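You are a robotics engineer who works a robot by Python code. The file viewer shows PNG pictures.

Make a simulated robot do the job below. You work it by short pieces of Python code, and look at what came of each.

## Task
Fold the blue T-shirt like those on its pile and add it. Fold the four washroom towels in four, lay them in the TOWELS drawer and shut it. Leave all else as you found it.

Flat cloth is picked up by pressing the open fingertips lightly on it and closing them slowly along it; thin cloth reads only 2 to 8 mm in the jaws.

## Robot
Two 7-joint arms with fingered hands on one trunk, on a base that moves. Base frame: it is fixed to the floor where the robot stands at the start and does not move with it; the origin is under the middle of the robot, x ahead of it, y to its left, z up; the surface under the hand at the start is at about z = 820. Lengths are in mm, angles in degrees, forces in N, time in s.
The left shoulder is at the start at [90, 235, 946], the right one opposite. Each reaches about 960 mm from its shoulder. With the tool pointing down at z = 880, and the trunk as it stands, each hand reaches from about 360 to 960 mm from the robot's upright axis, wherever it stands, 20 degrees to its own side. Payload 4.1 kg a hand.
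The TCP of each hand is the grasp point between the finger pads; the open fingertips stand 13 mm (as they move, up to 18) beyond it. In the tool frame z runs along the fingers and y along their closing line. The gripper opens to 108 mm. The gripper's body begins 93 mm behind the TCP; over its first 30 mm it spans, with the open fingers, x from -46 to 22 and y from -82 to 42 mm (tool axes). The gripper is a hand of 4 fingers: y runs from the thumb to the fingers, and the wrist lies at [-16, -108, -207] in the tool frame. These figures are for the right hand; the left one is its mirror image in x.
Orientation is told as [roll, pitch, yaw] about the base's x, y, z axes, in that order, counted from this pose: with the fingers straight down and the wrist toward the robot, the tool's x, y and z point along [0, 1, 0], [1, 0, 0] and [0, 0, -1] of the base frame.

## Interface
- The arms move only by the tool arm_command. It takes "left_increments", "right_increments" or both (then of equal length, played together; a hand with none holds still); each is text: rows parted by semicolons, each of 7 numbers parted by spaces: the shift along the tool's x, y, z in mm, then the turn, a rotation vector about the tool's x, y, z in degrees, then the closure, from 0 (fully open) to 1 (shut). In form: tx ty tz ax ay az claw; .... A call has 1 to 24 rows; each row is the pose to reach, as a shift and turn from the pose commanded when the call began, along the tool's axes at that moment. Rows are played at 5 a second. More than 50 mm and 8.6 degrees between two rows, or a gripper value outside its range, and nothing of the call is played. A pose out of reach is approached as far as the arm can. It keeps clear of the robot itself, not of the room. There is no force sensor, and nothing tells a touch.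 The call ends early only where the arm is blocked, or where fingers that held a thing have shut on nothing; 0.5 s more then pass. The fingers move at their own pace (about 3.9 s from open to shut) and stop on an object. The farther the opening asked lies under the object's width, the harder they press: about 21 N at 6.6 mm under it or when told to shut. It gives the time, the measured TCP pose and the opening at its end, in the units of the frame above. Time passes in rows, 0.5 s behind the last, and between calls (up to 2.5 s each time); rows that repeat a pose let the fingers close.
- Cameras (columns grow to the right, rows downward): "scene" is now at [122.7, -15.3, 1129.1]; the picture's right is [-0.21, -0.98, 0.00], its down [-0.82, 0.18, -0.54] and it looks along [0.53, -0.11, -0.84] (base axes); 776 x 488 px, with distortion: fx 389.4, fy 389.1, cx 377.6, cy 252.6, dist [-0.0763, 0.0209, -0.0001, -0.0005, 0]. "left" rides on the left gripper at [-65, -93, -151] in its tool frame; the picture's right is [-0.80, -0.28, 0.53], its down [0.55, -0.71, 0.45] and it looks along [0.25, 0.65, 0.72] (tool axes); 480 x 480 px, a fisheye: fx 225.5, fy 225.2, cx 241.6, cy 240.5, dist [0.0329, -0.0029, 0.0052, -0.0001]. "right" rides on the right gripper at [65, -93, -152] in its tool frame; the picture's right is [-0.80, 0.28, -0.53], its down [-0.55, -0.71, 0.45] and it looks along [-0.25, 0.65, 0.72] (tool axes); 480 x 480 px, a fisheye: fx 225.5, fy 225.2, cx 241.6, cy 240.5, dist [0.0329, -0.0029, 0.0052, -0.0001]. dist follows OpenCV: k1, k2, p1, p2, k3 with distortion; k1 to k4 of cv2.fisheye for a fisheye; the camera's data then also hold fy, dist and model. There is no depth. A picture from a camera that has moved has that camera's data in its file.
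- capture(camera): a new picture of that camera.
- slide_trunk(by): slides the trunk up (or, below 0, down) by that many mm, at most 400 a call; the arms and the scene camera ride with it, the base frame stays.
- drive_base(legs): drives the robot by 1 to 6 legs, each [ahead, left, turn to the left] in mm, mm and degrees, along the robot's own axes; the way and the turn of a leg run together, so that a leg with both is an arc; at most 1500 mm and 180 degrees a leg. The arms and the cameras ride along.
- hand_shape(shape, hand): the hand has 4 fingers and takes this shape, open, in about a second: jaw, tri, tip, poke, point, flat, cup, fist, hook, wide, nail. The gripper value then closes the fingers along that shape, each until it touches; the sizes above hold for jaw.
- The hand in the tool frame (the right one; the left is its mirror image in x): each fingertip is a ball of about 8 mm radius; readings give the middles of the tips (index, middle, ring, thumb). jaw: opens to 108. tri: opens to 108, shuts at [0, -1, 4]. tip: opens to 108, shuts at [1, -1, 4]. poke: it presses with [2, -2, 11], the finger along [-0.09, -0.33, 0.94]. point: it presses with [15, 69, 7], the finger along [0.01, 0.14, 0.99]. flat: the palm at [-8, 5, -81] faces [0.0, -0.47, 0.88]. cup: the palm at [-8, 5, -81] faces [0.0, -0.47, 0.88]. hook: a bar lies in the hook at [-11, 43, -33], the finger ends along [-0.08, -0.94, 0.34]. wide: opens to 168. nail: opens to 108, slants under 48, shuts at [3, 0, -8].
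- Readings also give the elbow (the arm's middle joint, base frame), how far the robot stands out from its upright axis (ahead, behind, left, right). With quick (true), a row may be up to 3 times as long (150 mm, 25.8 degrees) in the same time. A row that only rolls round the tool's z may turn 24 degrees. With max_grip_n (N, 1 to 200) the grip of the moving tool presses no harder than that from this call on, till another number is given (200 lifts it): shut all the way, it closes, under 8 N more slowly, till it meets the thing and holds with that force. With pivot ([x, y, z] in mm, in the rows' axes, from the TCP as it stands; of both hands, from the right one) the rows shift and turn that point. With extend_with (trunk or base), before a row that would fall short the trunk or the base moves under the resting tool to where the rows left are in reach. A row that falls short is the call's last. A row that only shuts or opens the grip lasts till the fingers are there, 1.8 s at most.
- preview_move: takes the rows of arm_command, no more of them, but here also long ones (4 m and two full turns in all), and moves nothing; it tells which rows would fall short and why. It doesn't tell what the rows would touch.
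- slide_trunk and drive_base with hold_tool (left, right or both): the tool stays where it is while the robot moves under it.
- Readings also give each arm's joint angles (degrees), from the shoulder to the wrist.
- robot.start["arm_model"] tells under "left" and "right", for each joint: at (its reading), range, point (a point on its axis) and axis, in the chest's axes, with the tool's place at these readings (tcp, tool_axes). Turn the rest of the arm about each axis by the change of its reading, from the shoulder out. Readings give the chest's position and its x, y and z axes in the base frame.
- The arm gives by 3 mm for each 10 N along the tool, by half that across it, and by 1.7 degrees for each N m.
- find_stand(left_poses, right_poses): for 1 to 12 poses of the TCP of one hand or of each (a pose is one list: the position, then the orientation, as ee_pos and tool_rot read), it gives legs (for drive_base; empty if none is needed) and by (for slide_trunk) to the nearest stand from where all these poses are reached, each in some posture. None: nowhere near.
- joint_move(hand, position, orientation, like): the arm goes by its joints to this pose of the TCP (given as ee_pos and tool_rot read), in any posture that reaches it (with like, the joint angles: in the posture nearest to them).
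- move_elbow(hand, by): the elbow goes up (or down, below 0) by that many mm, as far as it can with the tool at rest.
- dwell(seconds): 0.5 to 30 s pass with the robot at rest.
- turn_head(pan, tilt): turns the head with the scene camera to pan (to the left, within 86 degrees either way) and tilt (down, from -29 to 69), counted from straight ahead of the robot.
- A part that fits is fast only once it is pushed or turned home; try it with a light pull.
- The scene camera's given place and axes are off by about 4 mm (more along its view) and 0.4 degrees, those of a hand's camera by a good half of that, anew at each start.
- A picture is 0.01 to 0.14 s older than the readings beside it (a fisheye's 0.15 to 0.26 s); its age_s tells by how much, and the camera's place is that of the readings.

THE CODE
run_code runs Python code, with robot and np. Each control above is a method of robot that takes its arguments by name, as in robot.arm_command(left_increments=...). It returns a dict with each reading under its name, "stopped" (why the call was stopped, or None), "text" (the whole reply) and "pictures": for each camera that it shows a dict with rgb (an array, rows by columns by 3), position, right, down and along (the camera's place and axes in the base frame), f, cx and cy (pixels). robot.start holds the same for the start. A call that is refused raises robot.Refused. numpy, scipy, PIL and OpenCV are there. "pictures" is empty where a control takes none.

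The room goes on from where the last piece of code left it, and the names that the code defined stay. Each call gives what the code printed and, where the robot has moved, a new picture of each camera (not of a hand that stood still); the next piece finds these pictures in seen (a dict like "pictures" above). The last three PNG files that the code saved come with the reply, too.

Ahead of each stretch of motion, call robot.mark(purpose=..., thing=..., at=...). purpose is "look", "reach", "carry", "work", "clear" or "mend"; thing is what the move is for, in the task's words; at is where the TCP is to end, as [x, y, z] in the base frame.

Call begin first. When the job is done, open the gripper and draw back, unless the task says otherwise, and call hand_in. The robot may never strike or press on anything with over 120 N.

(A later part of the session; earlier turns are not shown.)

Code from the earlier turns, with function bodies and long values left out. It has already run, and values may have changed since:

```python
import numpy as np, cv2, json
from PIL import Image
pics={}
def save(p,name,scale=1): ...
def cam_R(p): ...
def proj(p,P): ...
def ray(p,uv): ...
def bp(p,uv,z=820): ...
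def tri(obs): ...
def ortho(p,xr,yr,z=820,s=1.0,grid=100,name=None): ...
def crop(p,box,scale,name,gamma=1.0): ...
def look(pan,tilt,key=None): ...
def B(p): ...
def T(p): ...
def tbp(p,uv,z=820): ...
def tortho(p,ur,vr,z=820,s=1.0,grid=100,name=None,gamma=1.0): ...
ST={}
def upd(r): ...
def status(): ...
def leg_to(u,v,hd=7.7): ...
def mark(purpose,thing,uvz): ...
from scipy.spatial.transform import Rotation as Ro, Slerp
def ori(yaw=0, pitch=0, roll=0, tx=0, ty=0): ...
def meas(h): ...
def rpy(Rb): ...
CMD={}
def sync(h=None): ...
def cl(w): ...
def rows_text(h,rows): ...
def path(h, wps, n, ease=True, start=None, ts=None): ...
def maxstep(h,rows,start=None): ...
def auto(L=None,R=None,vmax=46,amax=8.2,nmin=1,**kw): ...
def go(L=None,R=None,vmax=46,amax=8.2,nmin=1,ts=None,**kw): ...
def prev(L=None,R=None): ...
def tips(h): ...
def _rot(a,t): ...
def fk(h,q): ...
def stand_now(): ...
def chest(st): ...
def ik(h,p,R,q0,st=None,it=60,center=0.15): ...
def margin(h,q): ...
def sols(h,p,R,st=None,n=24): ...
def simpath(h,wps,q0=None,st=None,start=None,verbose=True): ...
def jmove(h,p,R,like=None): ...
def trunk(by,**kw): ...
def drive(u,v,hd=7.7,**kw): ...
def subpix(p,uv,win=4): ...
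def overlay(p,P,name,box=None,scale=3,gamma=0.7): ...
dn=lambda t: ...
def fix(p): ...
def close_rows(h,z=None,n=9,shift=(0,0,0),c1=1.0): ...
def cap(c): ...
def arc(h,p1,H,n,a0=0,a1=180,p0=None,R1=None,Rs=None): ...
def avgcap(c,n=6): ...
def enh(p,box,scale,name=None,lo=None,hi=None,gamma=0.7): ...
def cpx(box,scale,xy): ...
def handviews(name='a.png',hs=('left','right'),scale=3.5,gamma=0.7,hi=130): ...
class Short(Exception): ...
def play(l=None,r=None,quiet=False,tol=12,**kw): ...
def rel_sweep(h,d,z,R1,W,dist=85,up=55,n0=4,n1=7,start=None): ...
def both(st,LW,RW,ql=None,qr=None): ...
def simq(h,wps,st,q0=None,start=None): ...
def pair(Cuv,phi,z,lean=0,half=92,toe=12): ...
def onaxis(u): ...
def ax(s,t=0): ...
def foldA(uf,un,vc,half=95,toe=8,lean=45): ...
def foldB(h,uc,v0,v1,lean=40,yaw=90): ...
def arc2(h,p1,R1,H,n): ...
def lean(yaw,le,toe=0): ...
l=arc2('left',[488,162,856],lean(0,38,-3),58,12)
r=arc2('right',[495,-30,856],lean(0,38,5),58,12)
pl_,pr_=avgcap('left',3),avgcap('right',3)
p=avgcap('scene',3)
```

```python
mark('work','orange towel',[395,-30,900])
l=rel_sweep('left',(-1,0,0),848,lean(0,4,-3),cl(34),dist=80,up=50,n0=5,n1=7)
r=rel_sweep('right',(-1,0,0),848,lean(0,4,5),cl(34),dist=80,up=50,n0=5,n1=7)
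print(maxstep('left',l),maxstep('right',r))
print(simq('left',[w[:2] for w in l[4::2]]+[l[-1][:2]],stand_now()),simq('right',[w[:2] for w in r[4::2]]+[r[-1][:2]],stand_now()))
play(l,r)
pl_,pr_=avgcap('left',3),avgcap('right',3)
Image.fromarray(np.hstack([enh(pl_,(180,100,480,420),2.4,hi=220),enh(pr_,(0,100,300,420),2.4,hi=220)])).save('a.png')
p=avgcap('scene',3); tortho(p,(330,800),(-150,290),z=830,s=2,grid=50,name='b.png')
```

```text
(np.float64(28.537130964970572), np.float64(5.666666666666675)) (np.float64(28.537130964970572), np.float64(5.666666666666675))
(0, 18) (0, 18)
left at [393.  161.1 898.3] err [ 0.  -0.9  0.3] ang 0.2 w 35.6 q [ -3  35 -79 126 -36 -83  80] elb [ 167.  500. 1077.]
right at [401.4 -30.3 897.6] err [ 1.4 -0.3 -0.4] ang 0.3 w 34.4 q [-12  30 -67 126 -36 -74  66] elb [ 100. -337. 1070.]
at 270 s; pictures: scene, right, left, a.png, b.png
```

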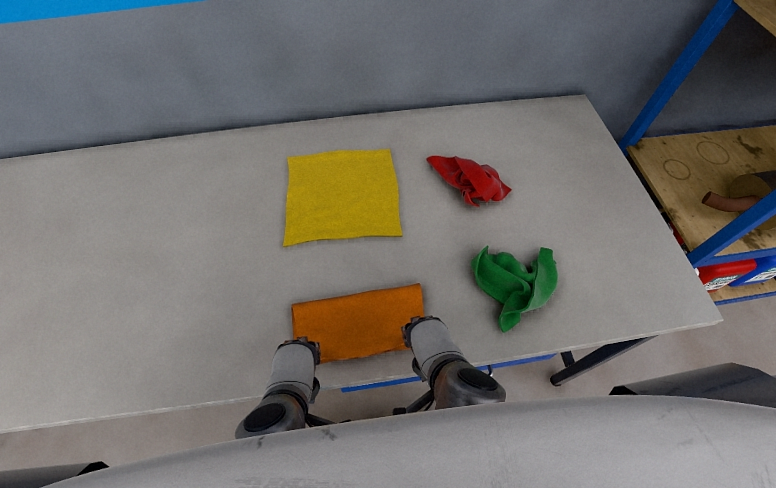

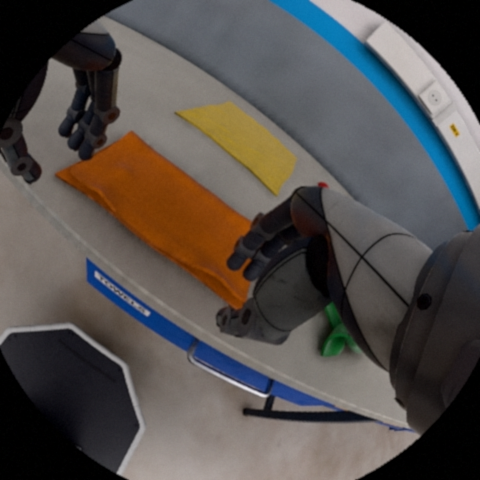

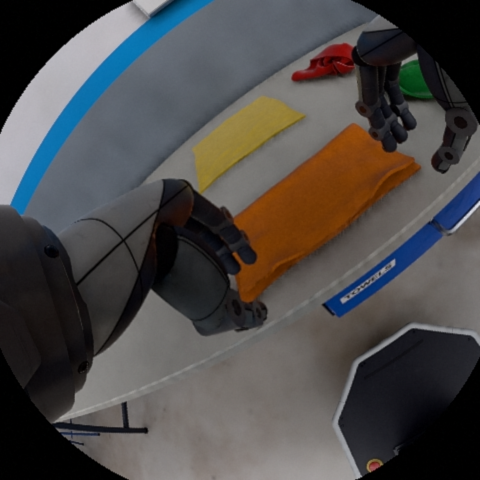

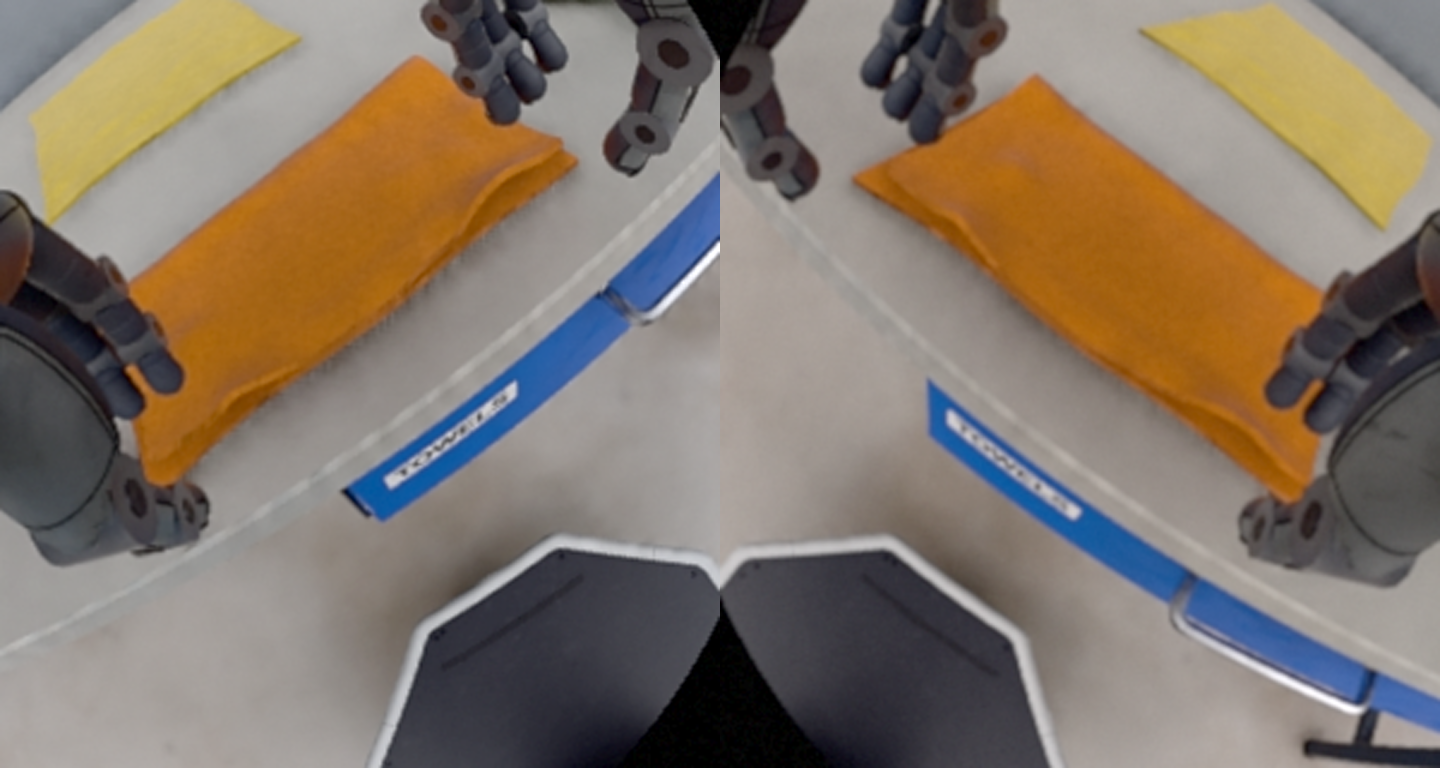

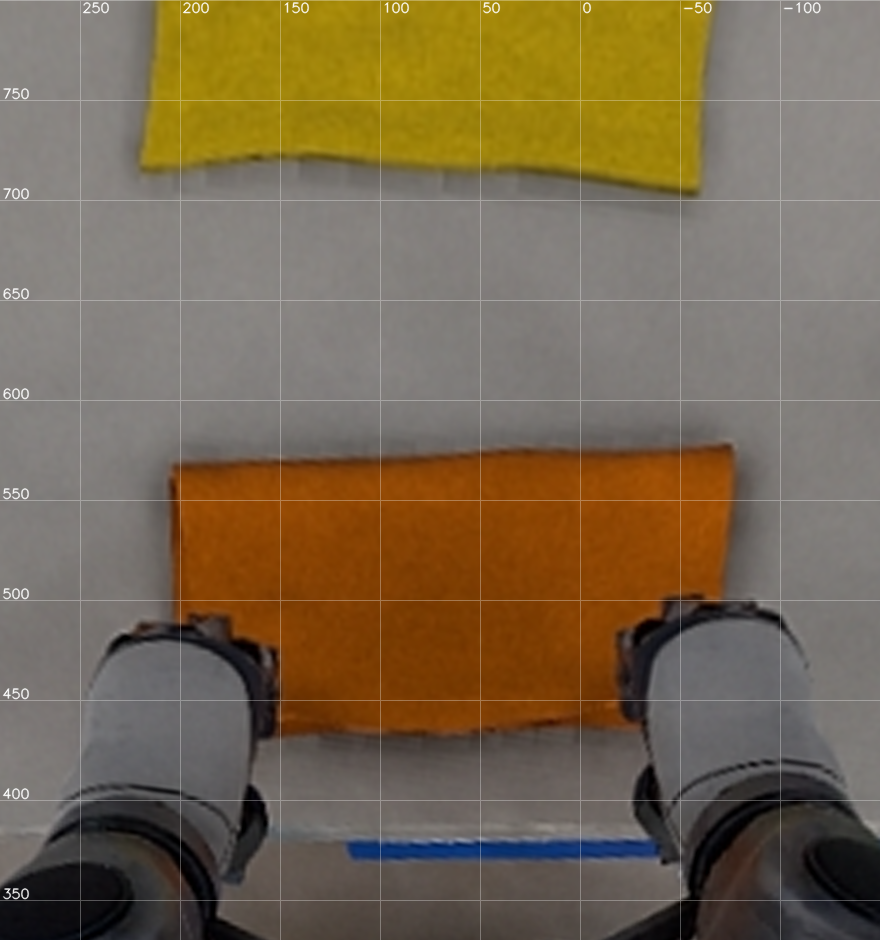

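```python
Rg=lean(-90,-4.5); W=cl(56)
pl=np.array([492,-46,835.5])
L=[([450,50,915],lean(-50,0),cl(48)),(pl+[0,4,32],Rg,W),(pl,Rg,W)]
R=[([425,-170,940],lean(0,4,5),cl(40)),([445,-245,958],lean(0,4,5),cl(46)),([450,-265,962],lean(0,4,5),cl(46))]
print(simq('left',[w[:2] for w in L]+[([492,70,930],lean(-90,20)),([492,150,868],lean(-90,38)),([492,150,862],lean(-90,4)),([492,245,900],lean(-90,4))],stand_now()))
mark('reach','orange towel',pl)
go(L,R,vmax=42)
print(tips('left'))
handviews('a.png',hs=('left',),hi=220)
p=avgcap('scene',3); tortho(p,(330,800),(-150,290),z=830,s=2,grid=50,name='b.png')
pr_=avgcap('right',3); enh(pr_,(0,100,300,420),2.4,name='c.png',hi=220);
```

```text
(0, 21)
left at [492.5 -47.4 835.8] err [ 0.5 -1.4  0.3] ang 0.3 w 56.0 q [ 49  20 -98  99  36 -39  17] elb [ 482.  365. 1171.]
right at [ 450.7 -265.7  961.3] err [ 0.7 -0.7 -0.7] ang 0.3 w 45.2 q [-19  70 -43 136 -15 -50  75] elb [ 105. -521. 1264.]
[[483.3 -82.3 829.4]
 [501.8 -81.9 829.2]
 [519.4 -83.6 833.6]
 [496.  -11.2 835.7]]
at 274 s; pictures: scene, right, left, a.png, b.png, c.png
```

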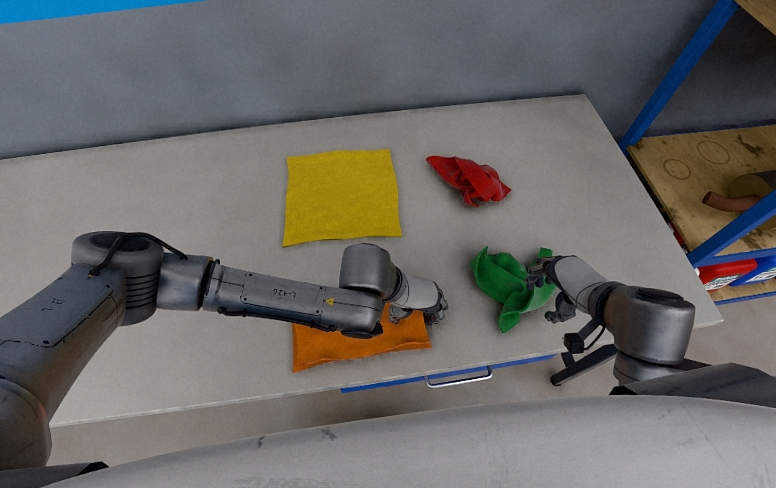

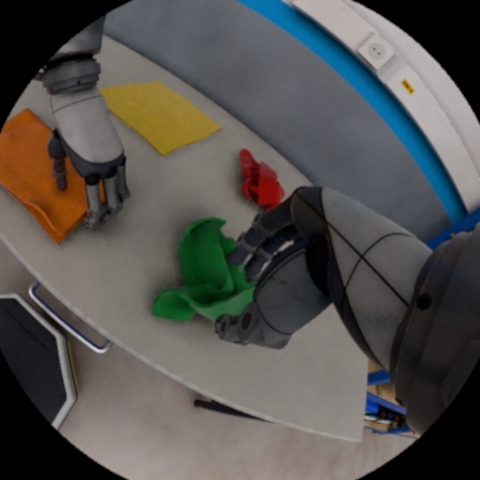

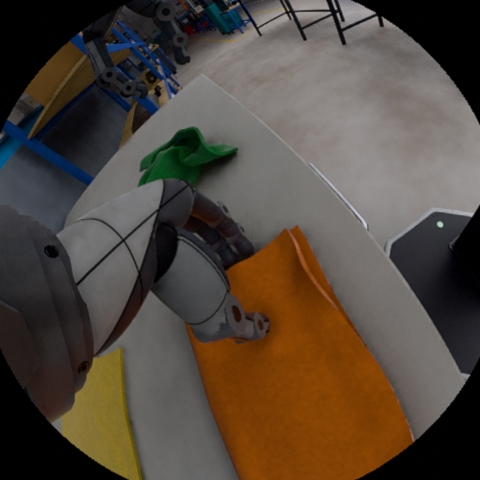

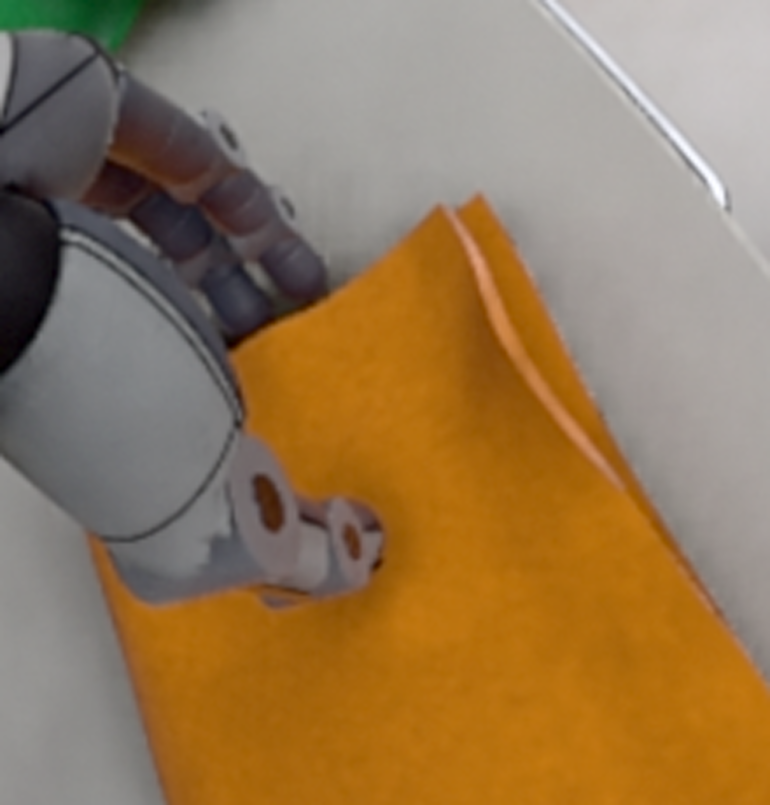

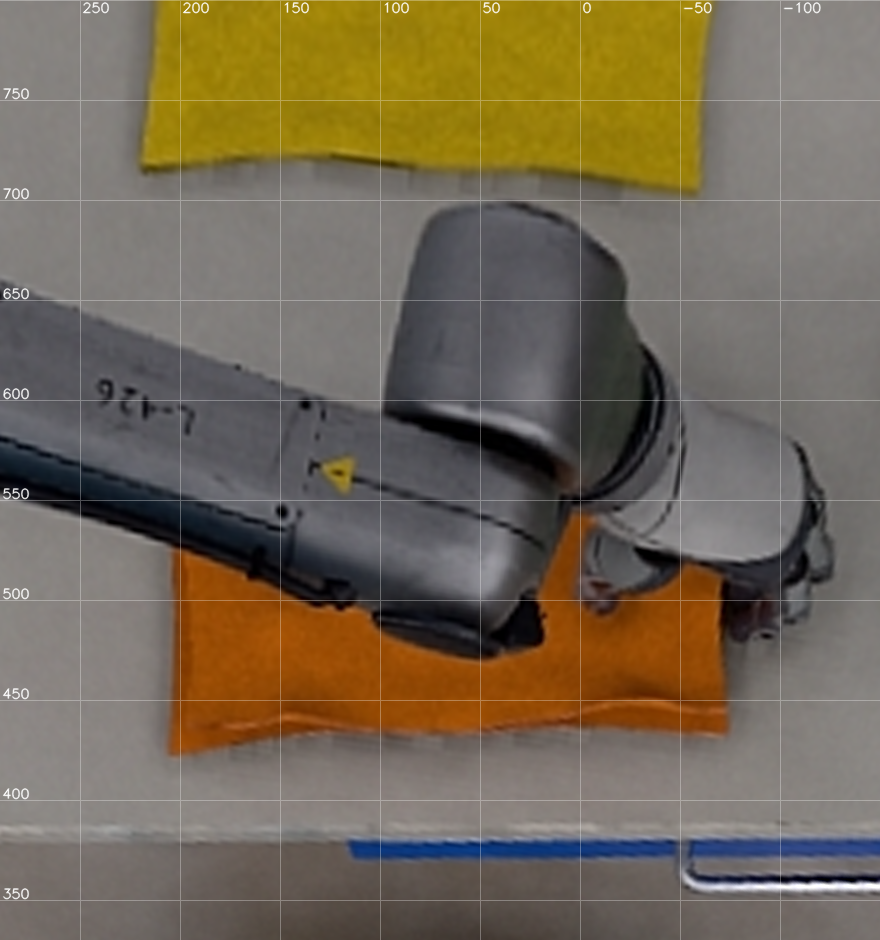

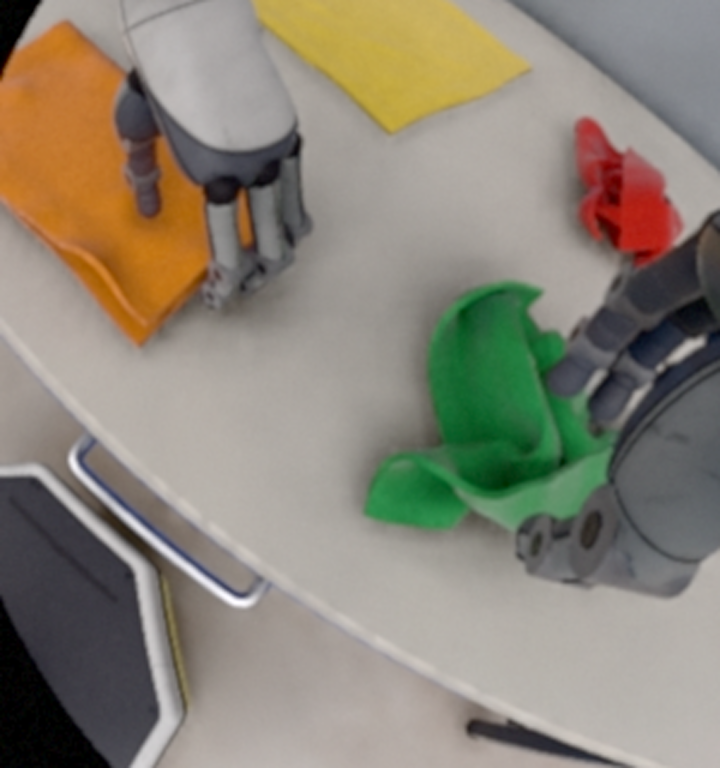

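```python
pics['gr1']=pr_; pics['gl1']=avgcap('left',3)
mark('work','orange towel',[492,-26,833])
l=close_rows('left',833,15,(0,21,0))
play(l,None)
print(ST['left_fingertips'])
a=enh(avgcap('left',3),(160,170,380,400),3.3,hi=220); b=enh(avgcap('right',3),(0,100,220,330),3.3,hi=220)
Image.fromarray(np.hstack([a,b])).save('a.png')
p=avgcap('scene',3); tortho(p,(330,700),(-150,290),z=830,s=2,grid=50,name='b.png')
```

```text
left at [492.  -28.3 834.7] err [ 0.  -3.3  1.7] ang 0.2 w 13.2 q [ 49  22 -99 101  35 -39  16] elb [ 480.  382. 1173.]
[[-8.2, 13.3, 4.1], [9.7, 14.1, 4.0], [27.0, 11.0, 1.1], [-1.5, -6.6, 0.9]]
at 278 s; pictures: scene, left, a.png, b.png
```

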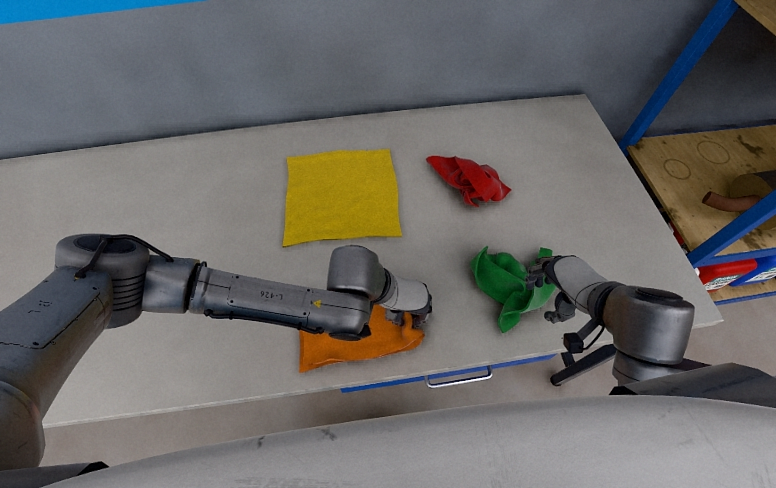

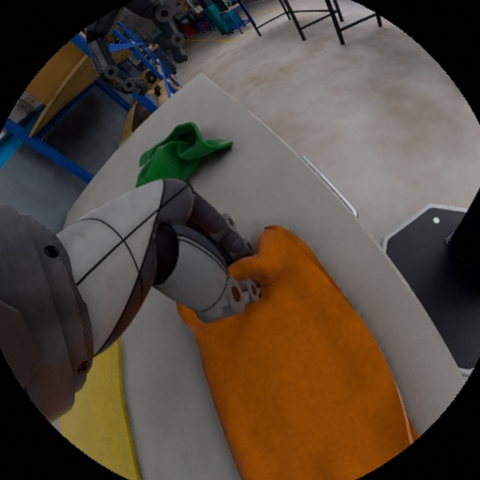

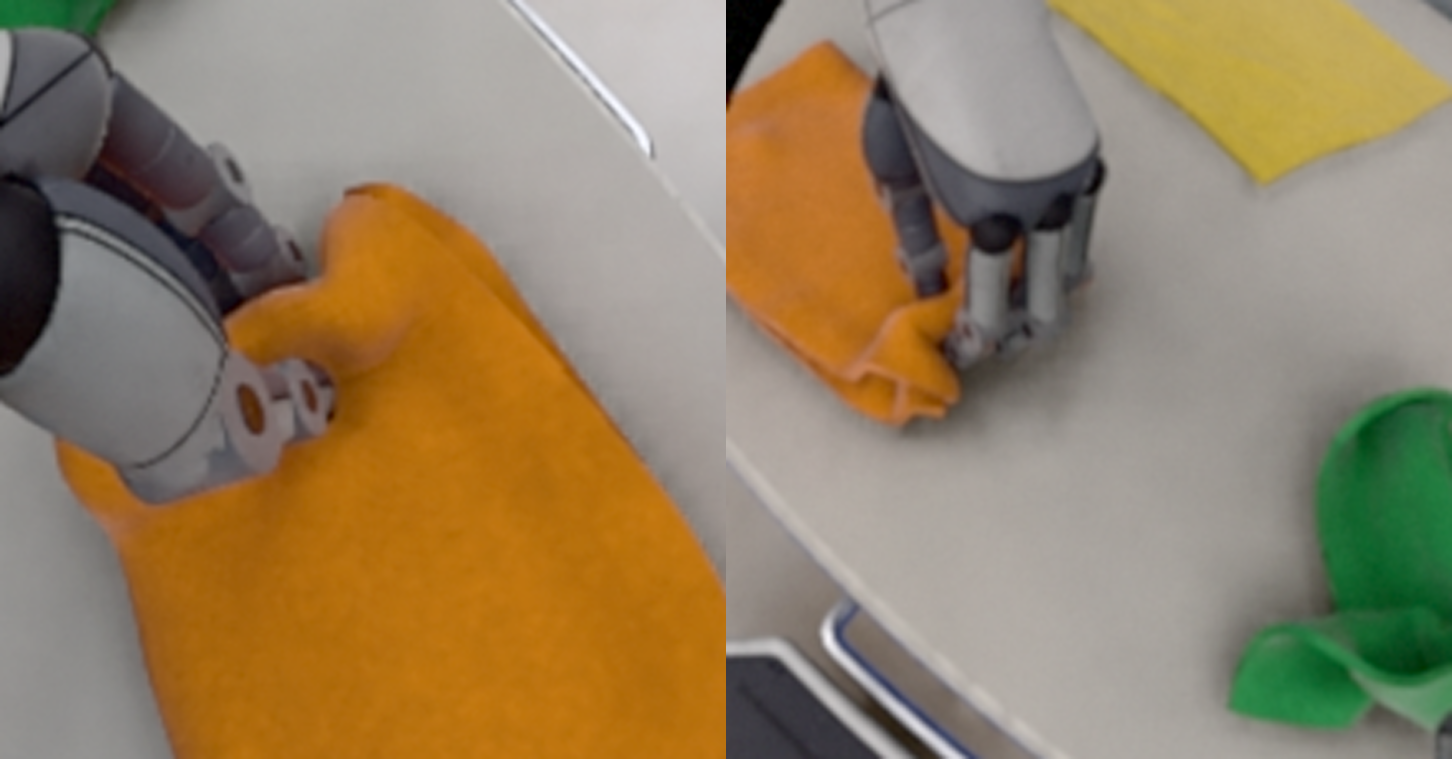

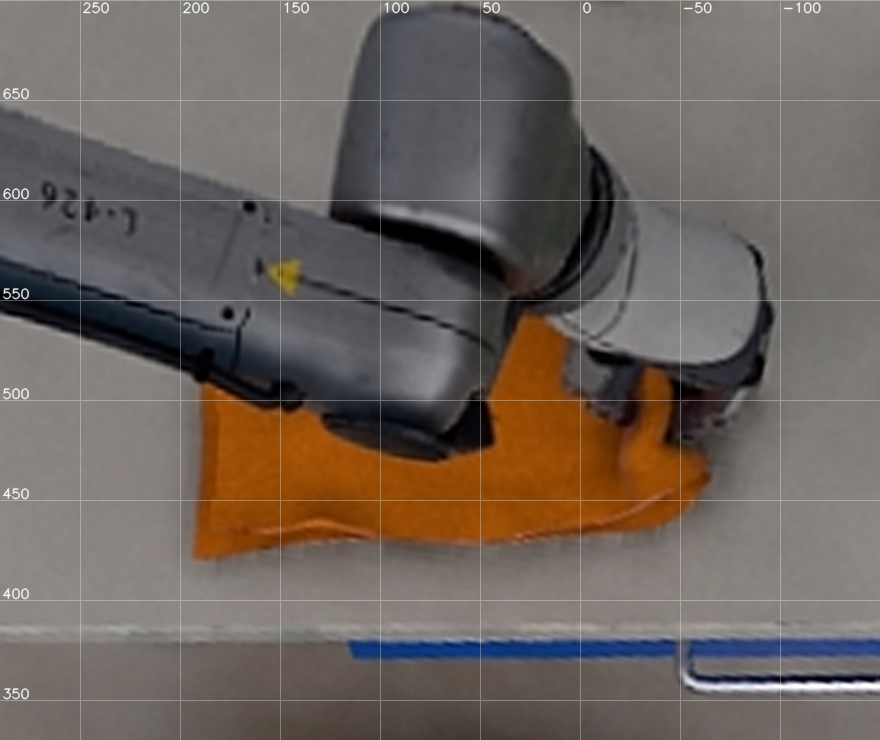

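```python
l=arc2('left',[487,134,865],lean(-90,38),58,12)
mark('work','orange towel',[487,134,865])
play(l,None)
print(ST['left_fingertips'])
a=enh(avgcap('left',3),(160,170,380,400),3.3,hi=220); b=enh(avgcap('right',3),(0,60,220,290),3.3,hi=220)
Image.fromarray(np.hstack([a,b])).save('a.png')
p=avgcap('scene',3); tortho(p,(330,700),(-150,290),z=835,s=2,grid=50,name='b.png')
```

```text
left at [487.2 133.  865.4] err [ 0.2 -1.   0.4] ang 0.2 w 9.6 q [  41   50 -108   98   32   32    2] elb [ 410.  553. 1218.]
[[-8.1, 15.2, 5.7], [10.1, 15.3, 4.7], [27.4, 7.9, 0.0], [-2.6, -5.1, 0.9]]
at 281 s; pictures: scene, left, a.png, b.png
```

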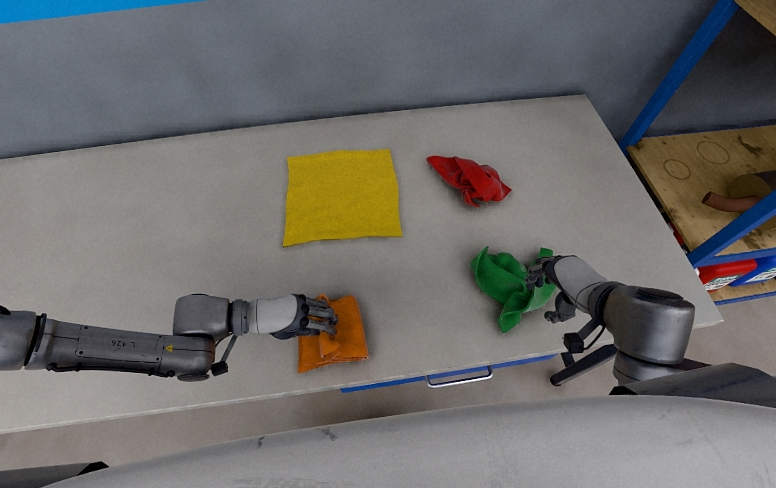

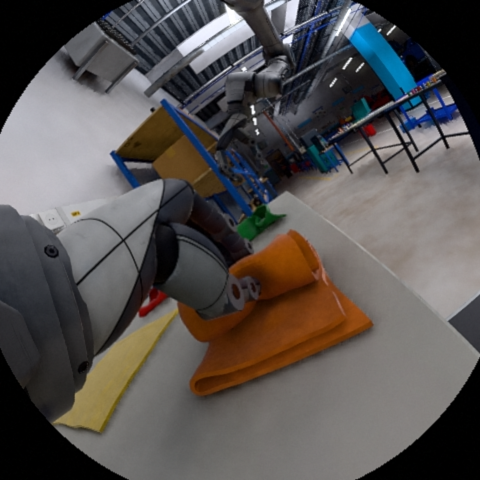

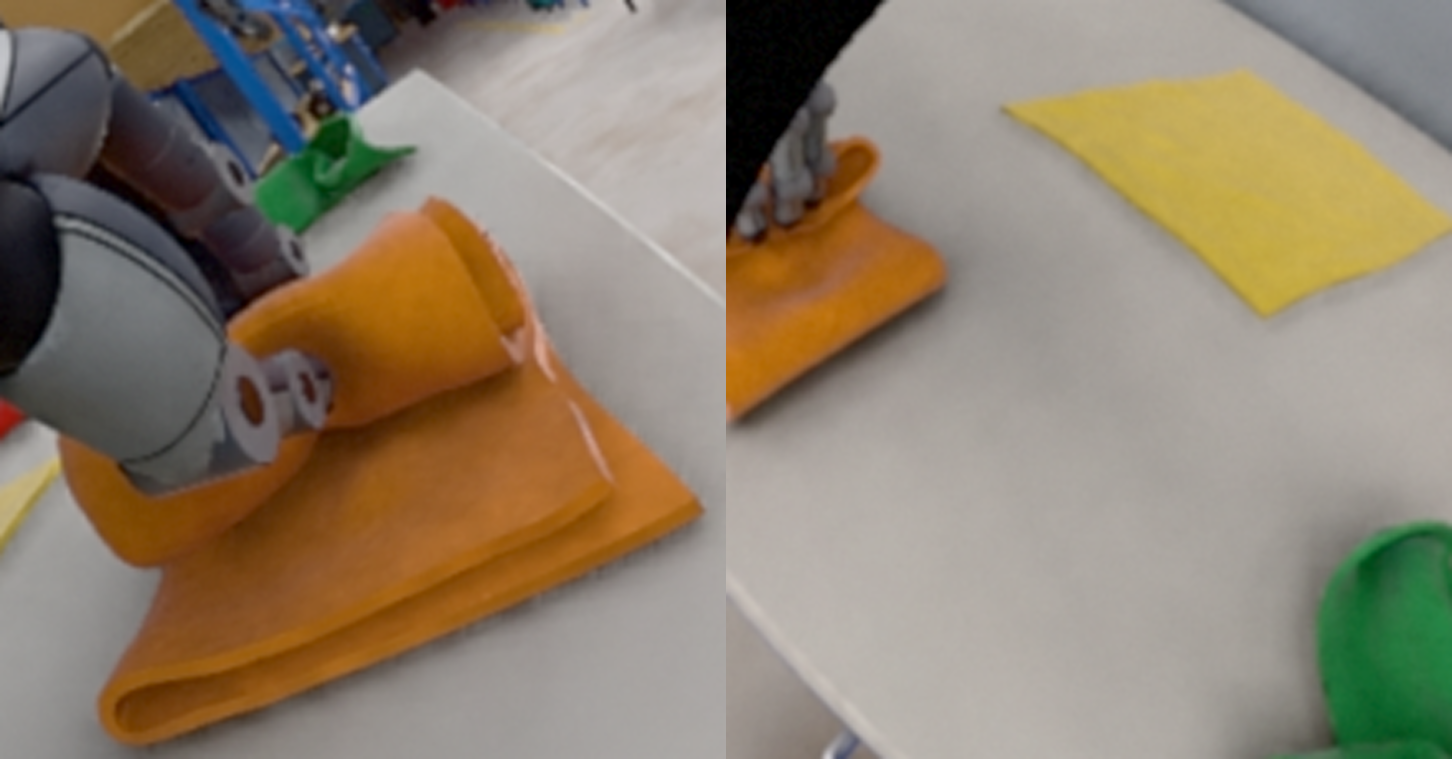

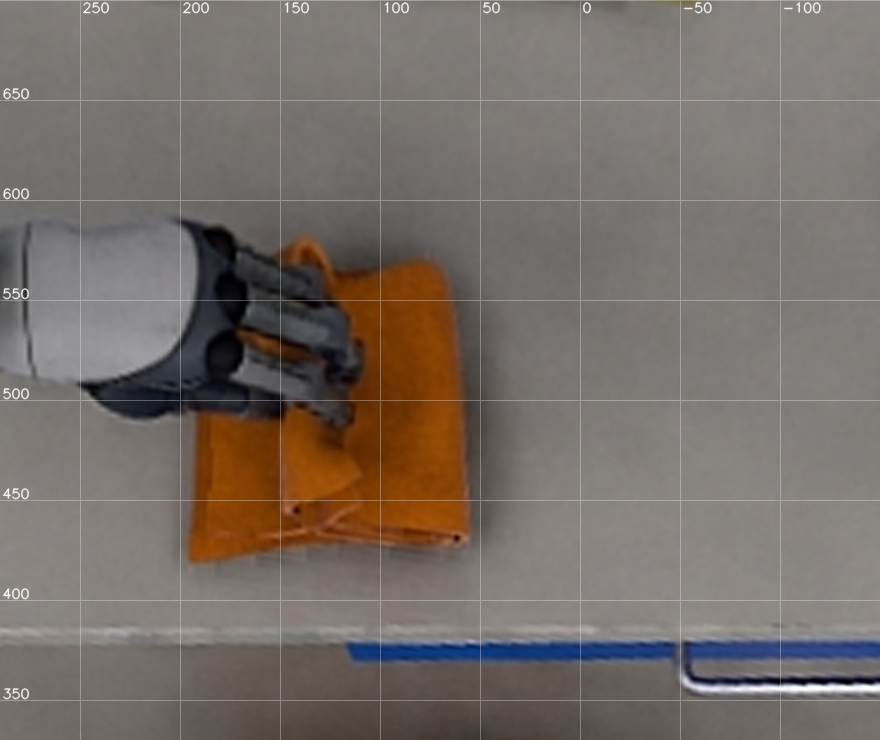

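```python
mark('work','orange towel',[487,230,910])
l=rel_sweep('left',(0,1,0),859,lean(-90,4),cl(38),dist=80,up=52,n0=6,n1=7)
play(l,None)
enh(avgcap('left',3),(180,150,420,400),3.3,hi=220,name='a.png')
p=avgcap('scene',3); tortho(p,(330,700),(-150,290),z=835,s=2,grid=50,name='b.png')
```

```text
left at [487.4 227.5 911.7] err [ 0.4 -1.5  0.7] ang 0.2 w 38.0 q [  54   64 -110  123   36  -11    5] elb [ 419.  602. 1328.]
at 284 s; pictures: scene, left, a.png, b.png
```

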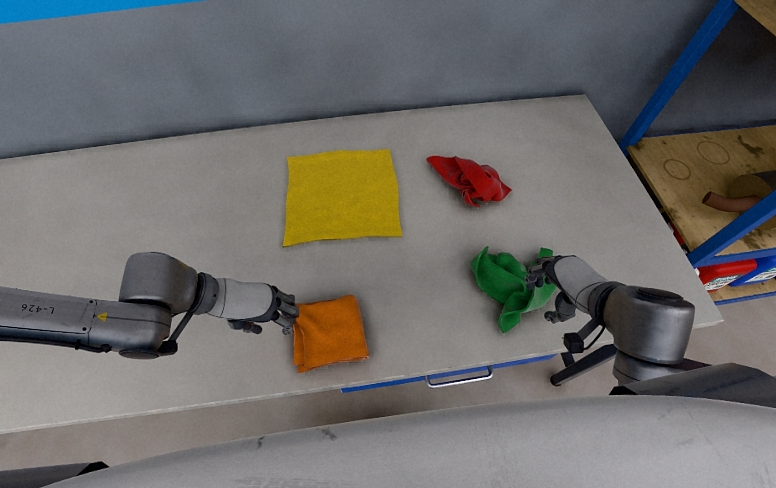

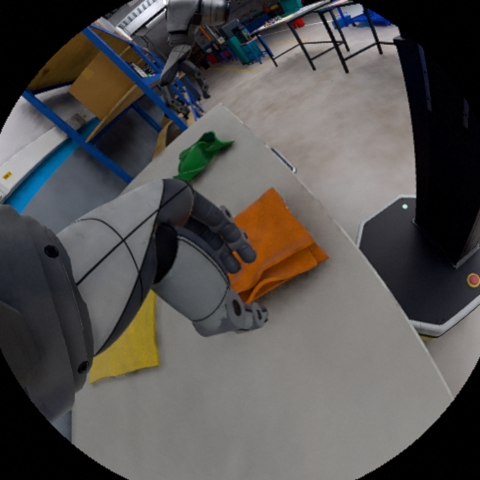

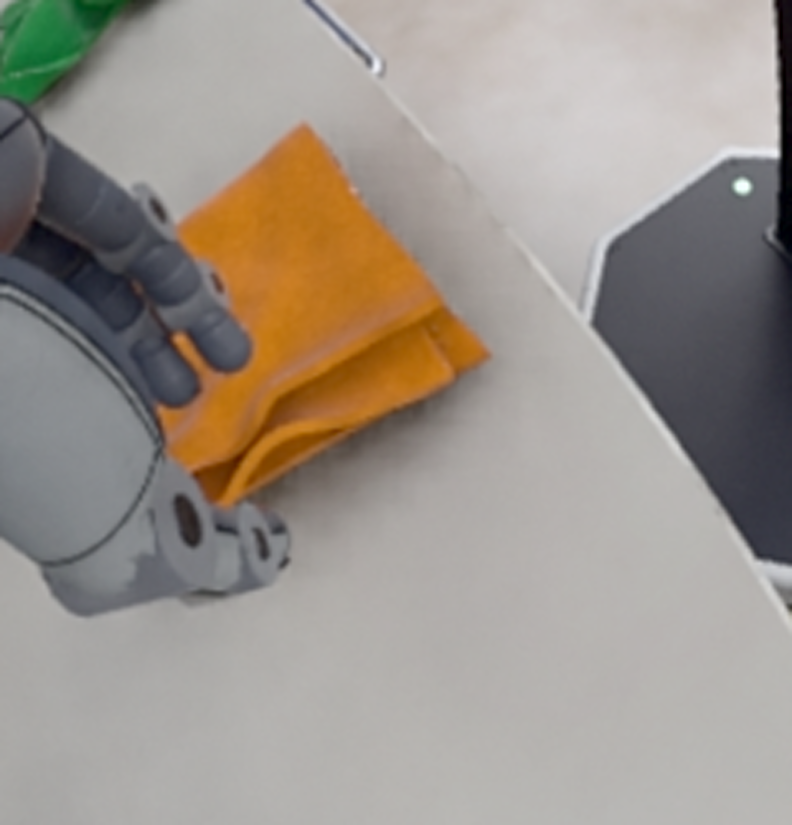

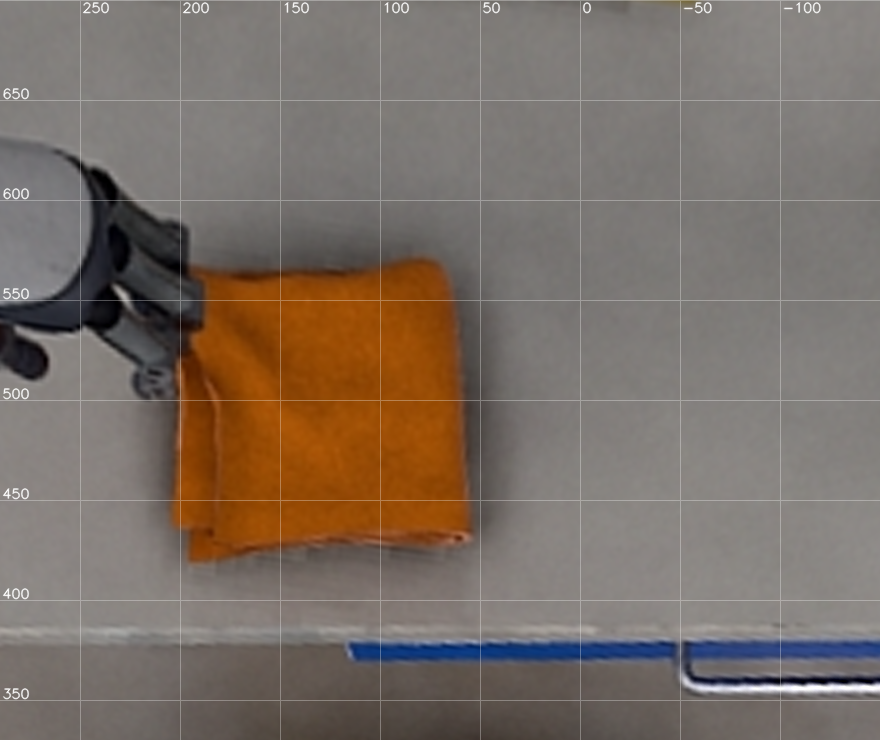

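```python
mark('reach','yellow towel',[630,227,912])
r=drive(245,66); print(r['stopped']); status()
p=avgcap('scene',4); pics['w2']=p
tortho(p,(650,1150),(-420,290),z=824,s=1.8,grid=50,name='b.png')
pics['gr2']=avgcap('right',3); pics['gl2']=avgcap('left',3)
```

```text
None
left uvz [626.  227.3 911.2] rot [0.1, -4.0, -81.6] w 38.0 q [  54.   64. -110.  123.   36.  -11.    5.] elb [ 555.  601. 1328.]
right uvz [ 594.1 -264.7  961.5] rot [-0.2, -4.1, 13.1] w 45.2 q [-19.  70. -43. 136. -15. -50.  75.] elb [ 251. -524. 1264.]
base uv [242.  65.] hd 7.7 chest z 1409.1 t 286.3 stopped None
at 286 s; pictures: scene, right, left, b.png
```

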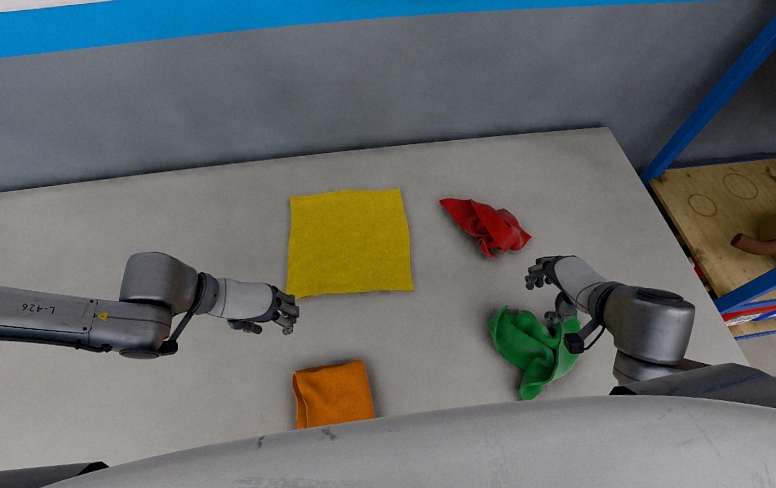

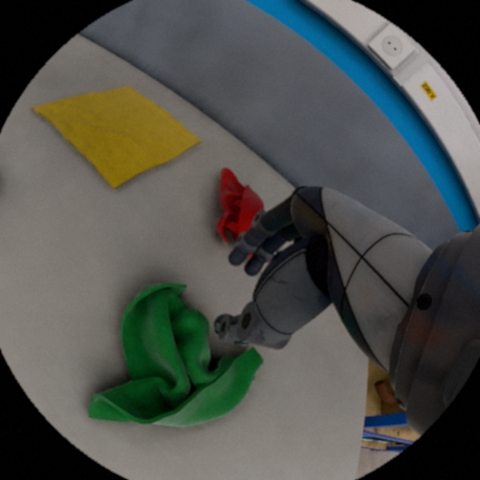

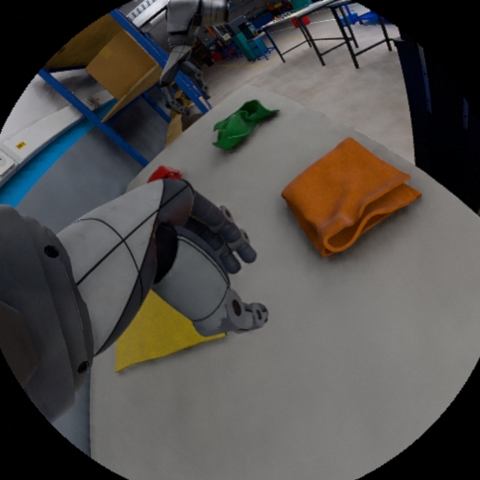

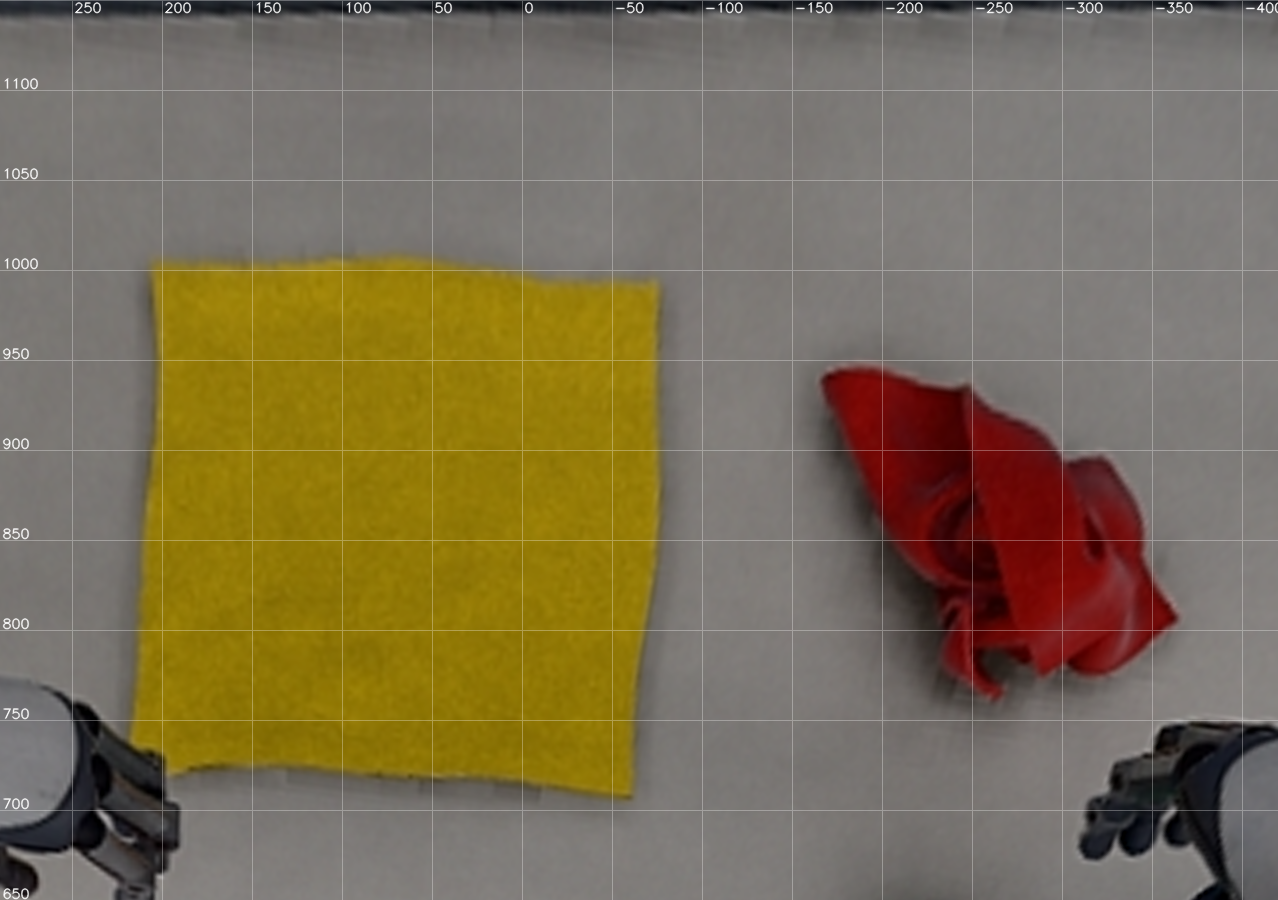

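```python
RL=ori(-5,2); RR=ori(1,2); W=cl(45)
pl=np.array([980,160,833.]); pr=np.array([969,-32,833.])
L=[([790,205,925],lean(-42,4),W),(pl+[-40,6,60],ori(-8,0),W),(pl+[0,0,20],RL,W),(pl,RL,W)]
R=[([770,-150,955],lean(0,4,4),W),(pr+[-40,-15,65],ori(2,0),W),(pr+[0,0,20],RR,W),(pr,RR,W)]
s=[simq('left',[w[:2] for w in L],stand_now()),simq('right',[w[:2] for w in R],stand_now())]; print(s)
assert max(s[0][0],s[1][0])<3
mark('reach','yellow towel',pr)
go(L,R,vmax=44)
print(tips('left'),tips('right'))
handviews('a.png',hi=220,scale=2.5)
```

```text
[(0, 29), (0, 32)]
left at [979.6 160.5 834. ] err [-0.4  0.5  1. ] ang 0.2 w 44.4 q [ 44  18 -65  58  19 -45  60] elb [ 605.  360. 1154.]
right at [969.  -31.4 834.2] err [0.  0.6 1.2] ang 0.2 w 45.6 q [ 40  17 -60  60  14 -50  61] elb [ 590. -228. 1137.]
[[1007.2  149.2  829.2]
 [1010.5  166.3  829.1]
 [1012.9  185.   832.9]
 [ 949.6  166.2  832. ]] [[ 999.1  -21.9  829.1]
 [1000.4  -40.4  828.4]
 [1000.9  -59.1  833.5]
 [ 938.5  -35.9  832.9]]
at 290 s; pictures: scene, right, left, a.png
```

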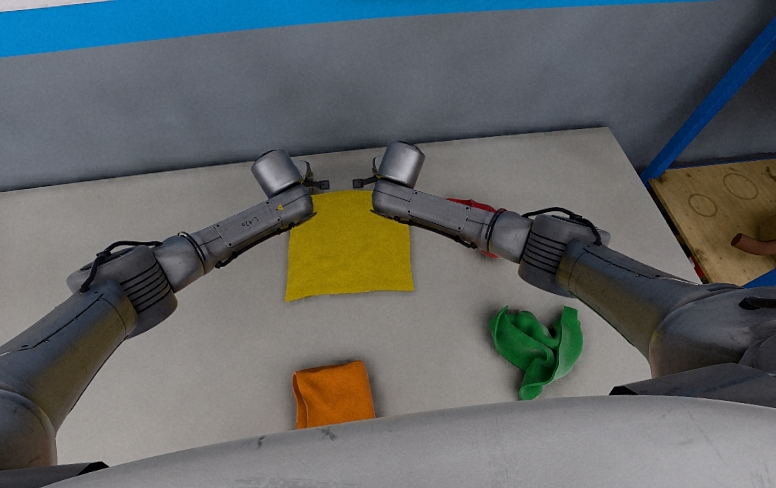

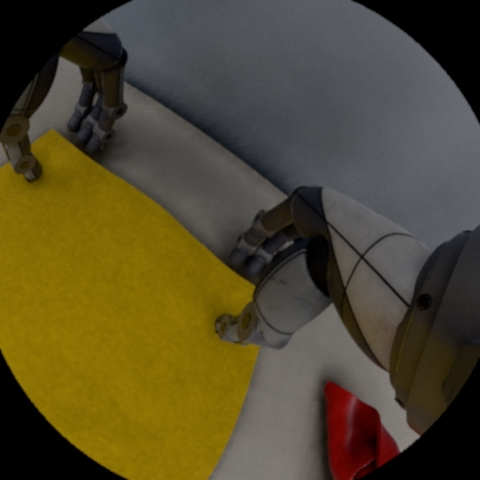

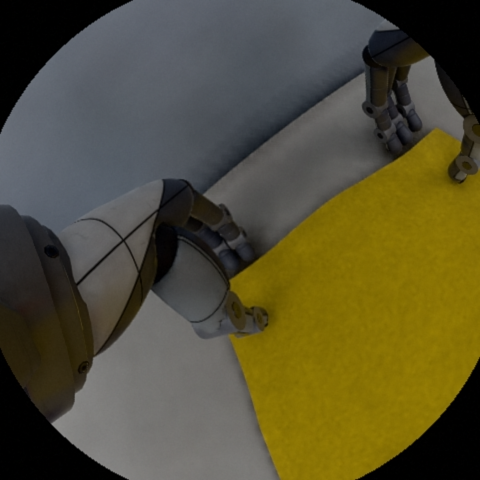

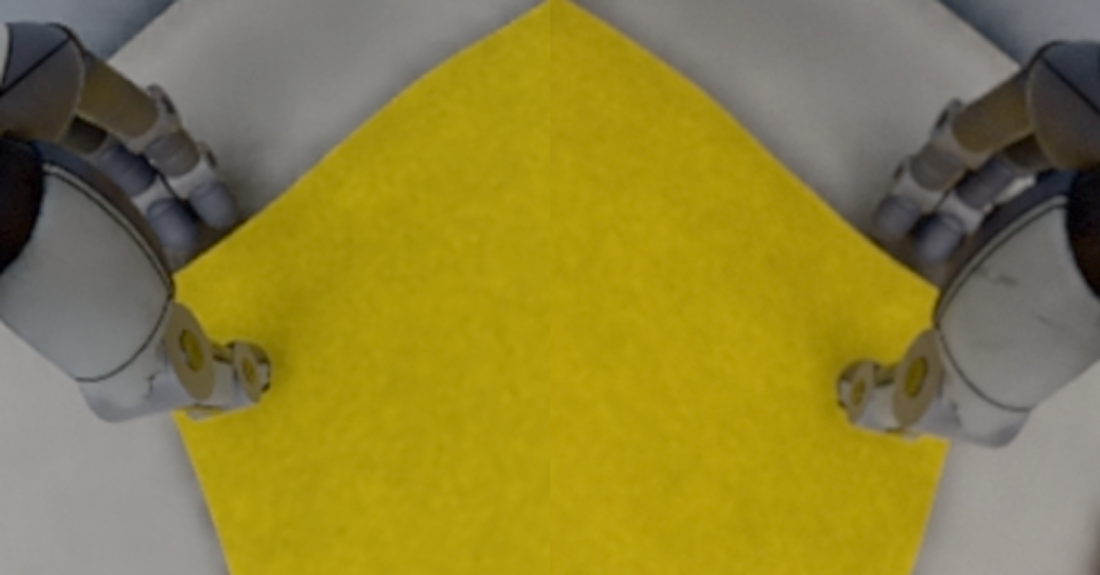

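```python
pics['w3']=avgcap('scene',4); pics['gr3']=avgcap('right',3)
mark('work','yellow towel',[955,-32,832])
l=close_rows('left',831.5,13,(-15,0,0)); r=close_rows('right',831.5,13,(-15,0,0))
play(l,r)
print(ST['left_fingertips'],ST['right_fingertips'])
handviews('a.png',hi=220,scale=2.5)
p=avgcap('scene',3); tortho(p,(650,1100),(-150,290),z=824,s=1.8,grid=50,name='b.png')
```

```text
left at [965.8 159.3 832.9] err [ 0.8 -0.7  1.4] ang 0.2 w 8.4 q [ 42  19 -65  62  17 -47  62] elb [ 596.  370. 1147.]
right at [954.6 -31.7 832.9] err [0.6 0.3 1.4] ang 0.2 w 11.2 q [ 38  18 -59  64  12 -52  62] elb [ 579. -237. 1130.]
[[-8.3, 11.9, 3.8], [10.2, 11.3, 3.6], [26.4, 7.4, 0.0], [-2.4, -5.4, 1.5]] [[7.9, 12.4, 4.3], [-9.4, 14.3, 4.0], [-27.7, 8.0, 0.0], [1.9, -3.7, -0.1]]
at 293 s; pictures: scene, right, left, a.png, b.png
```

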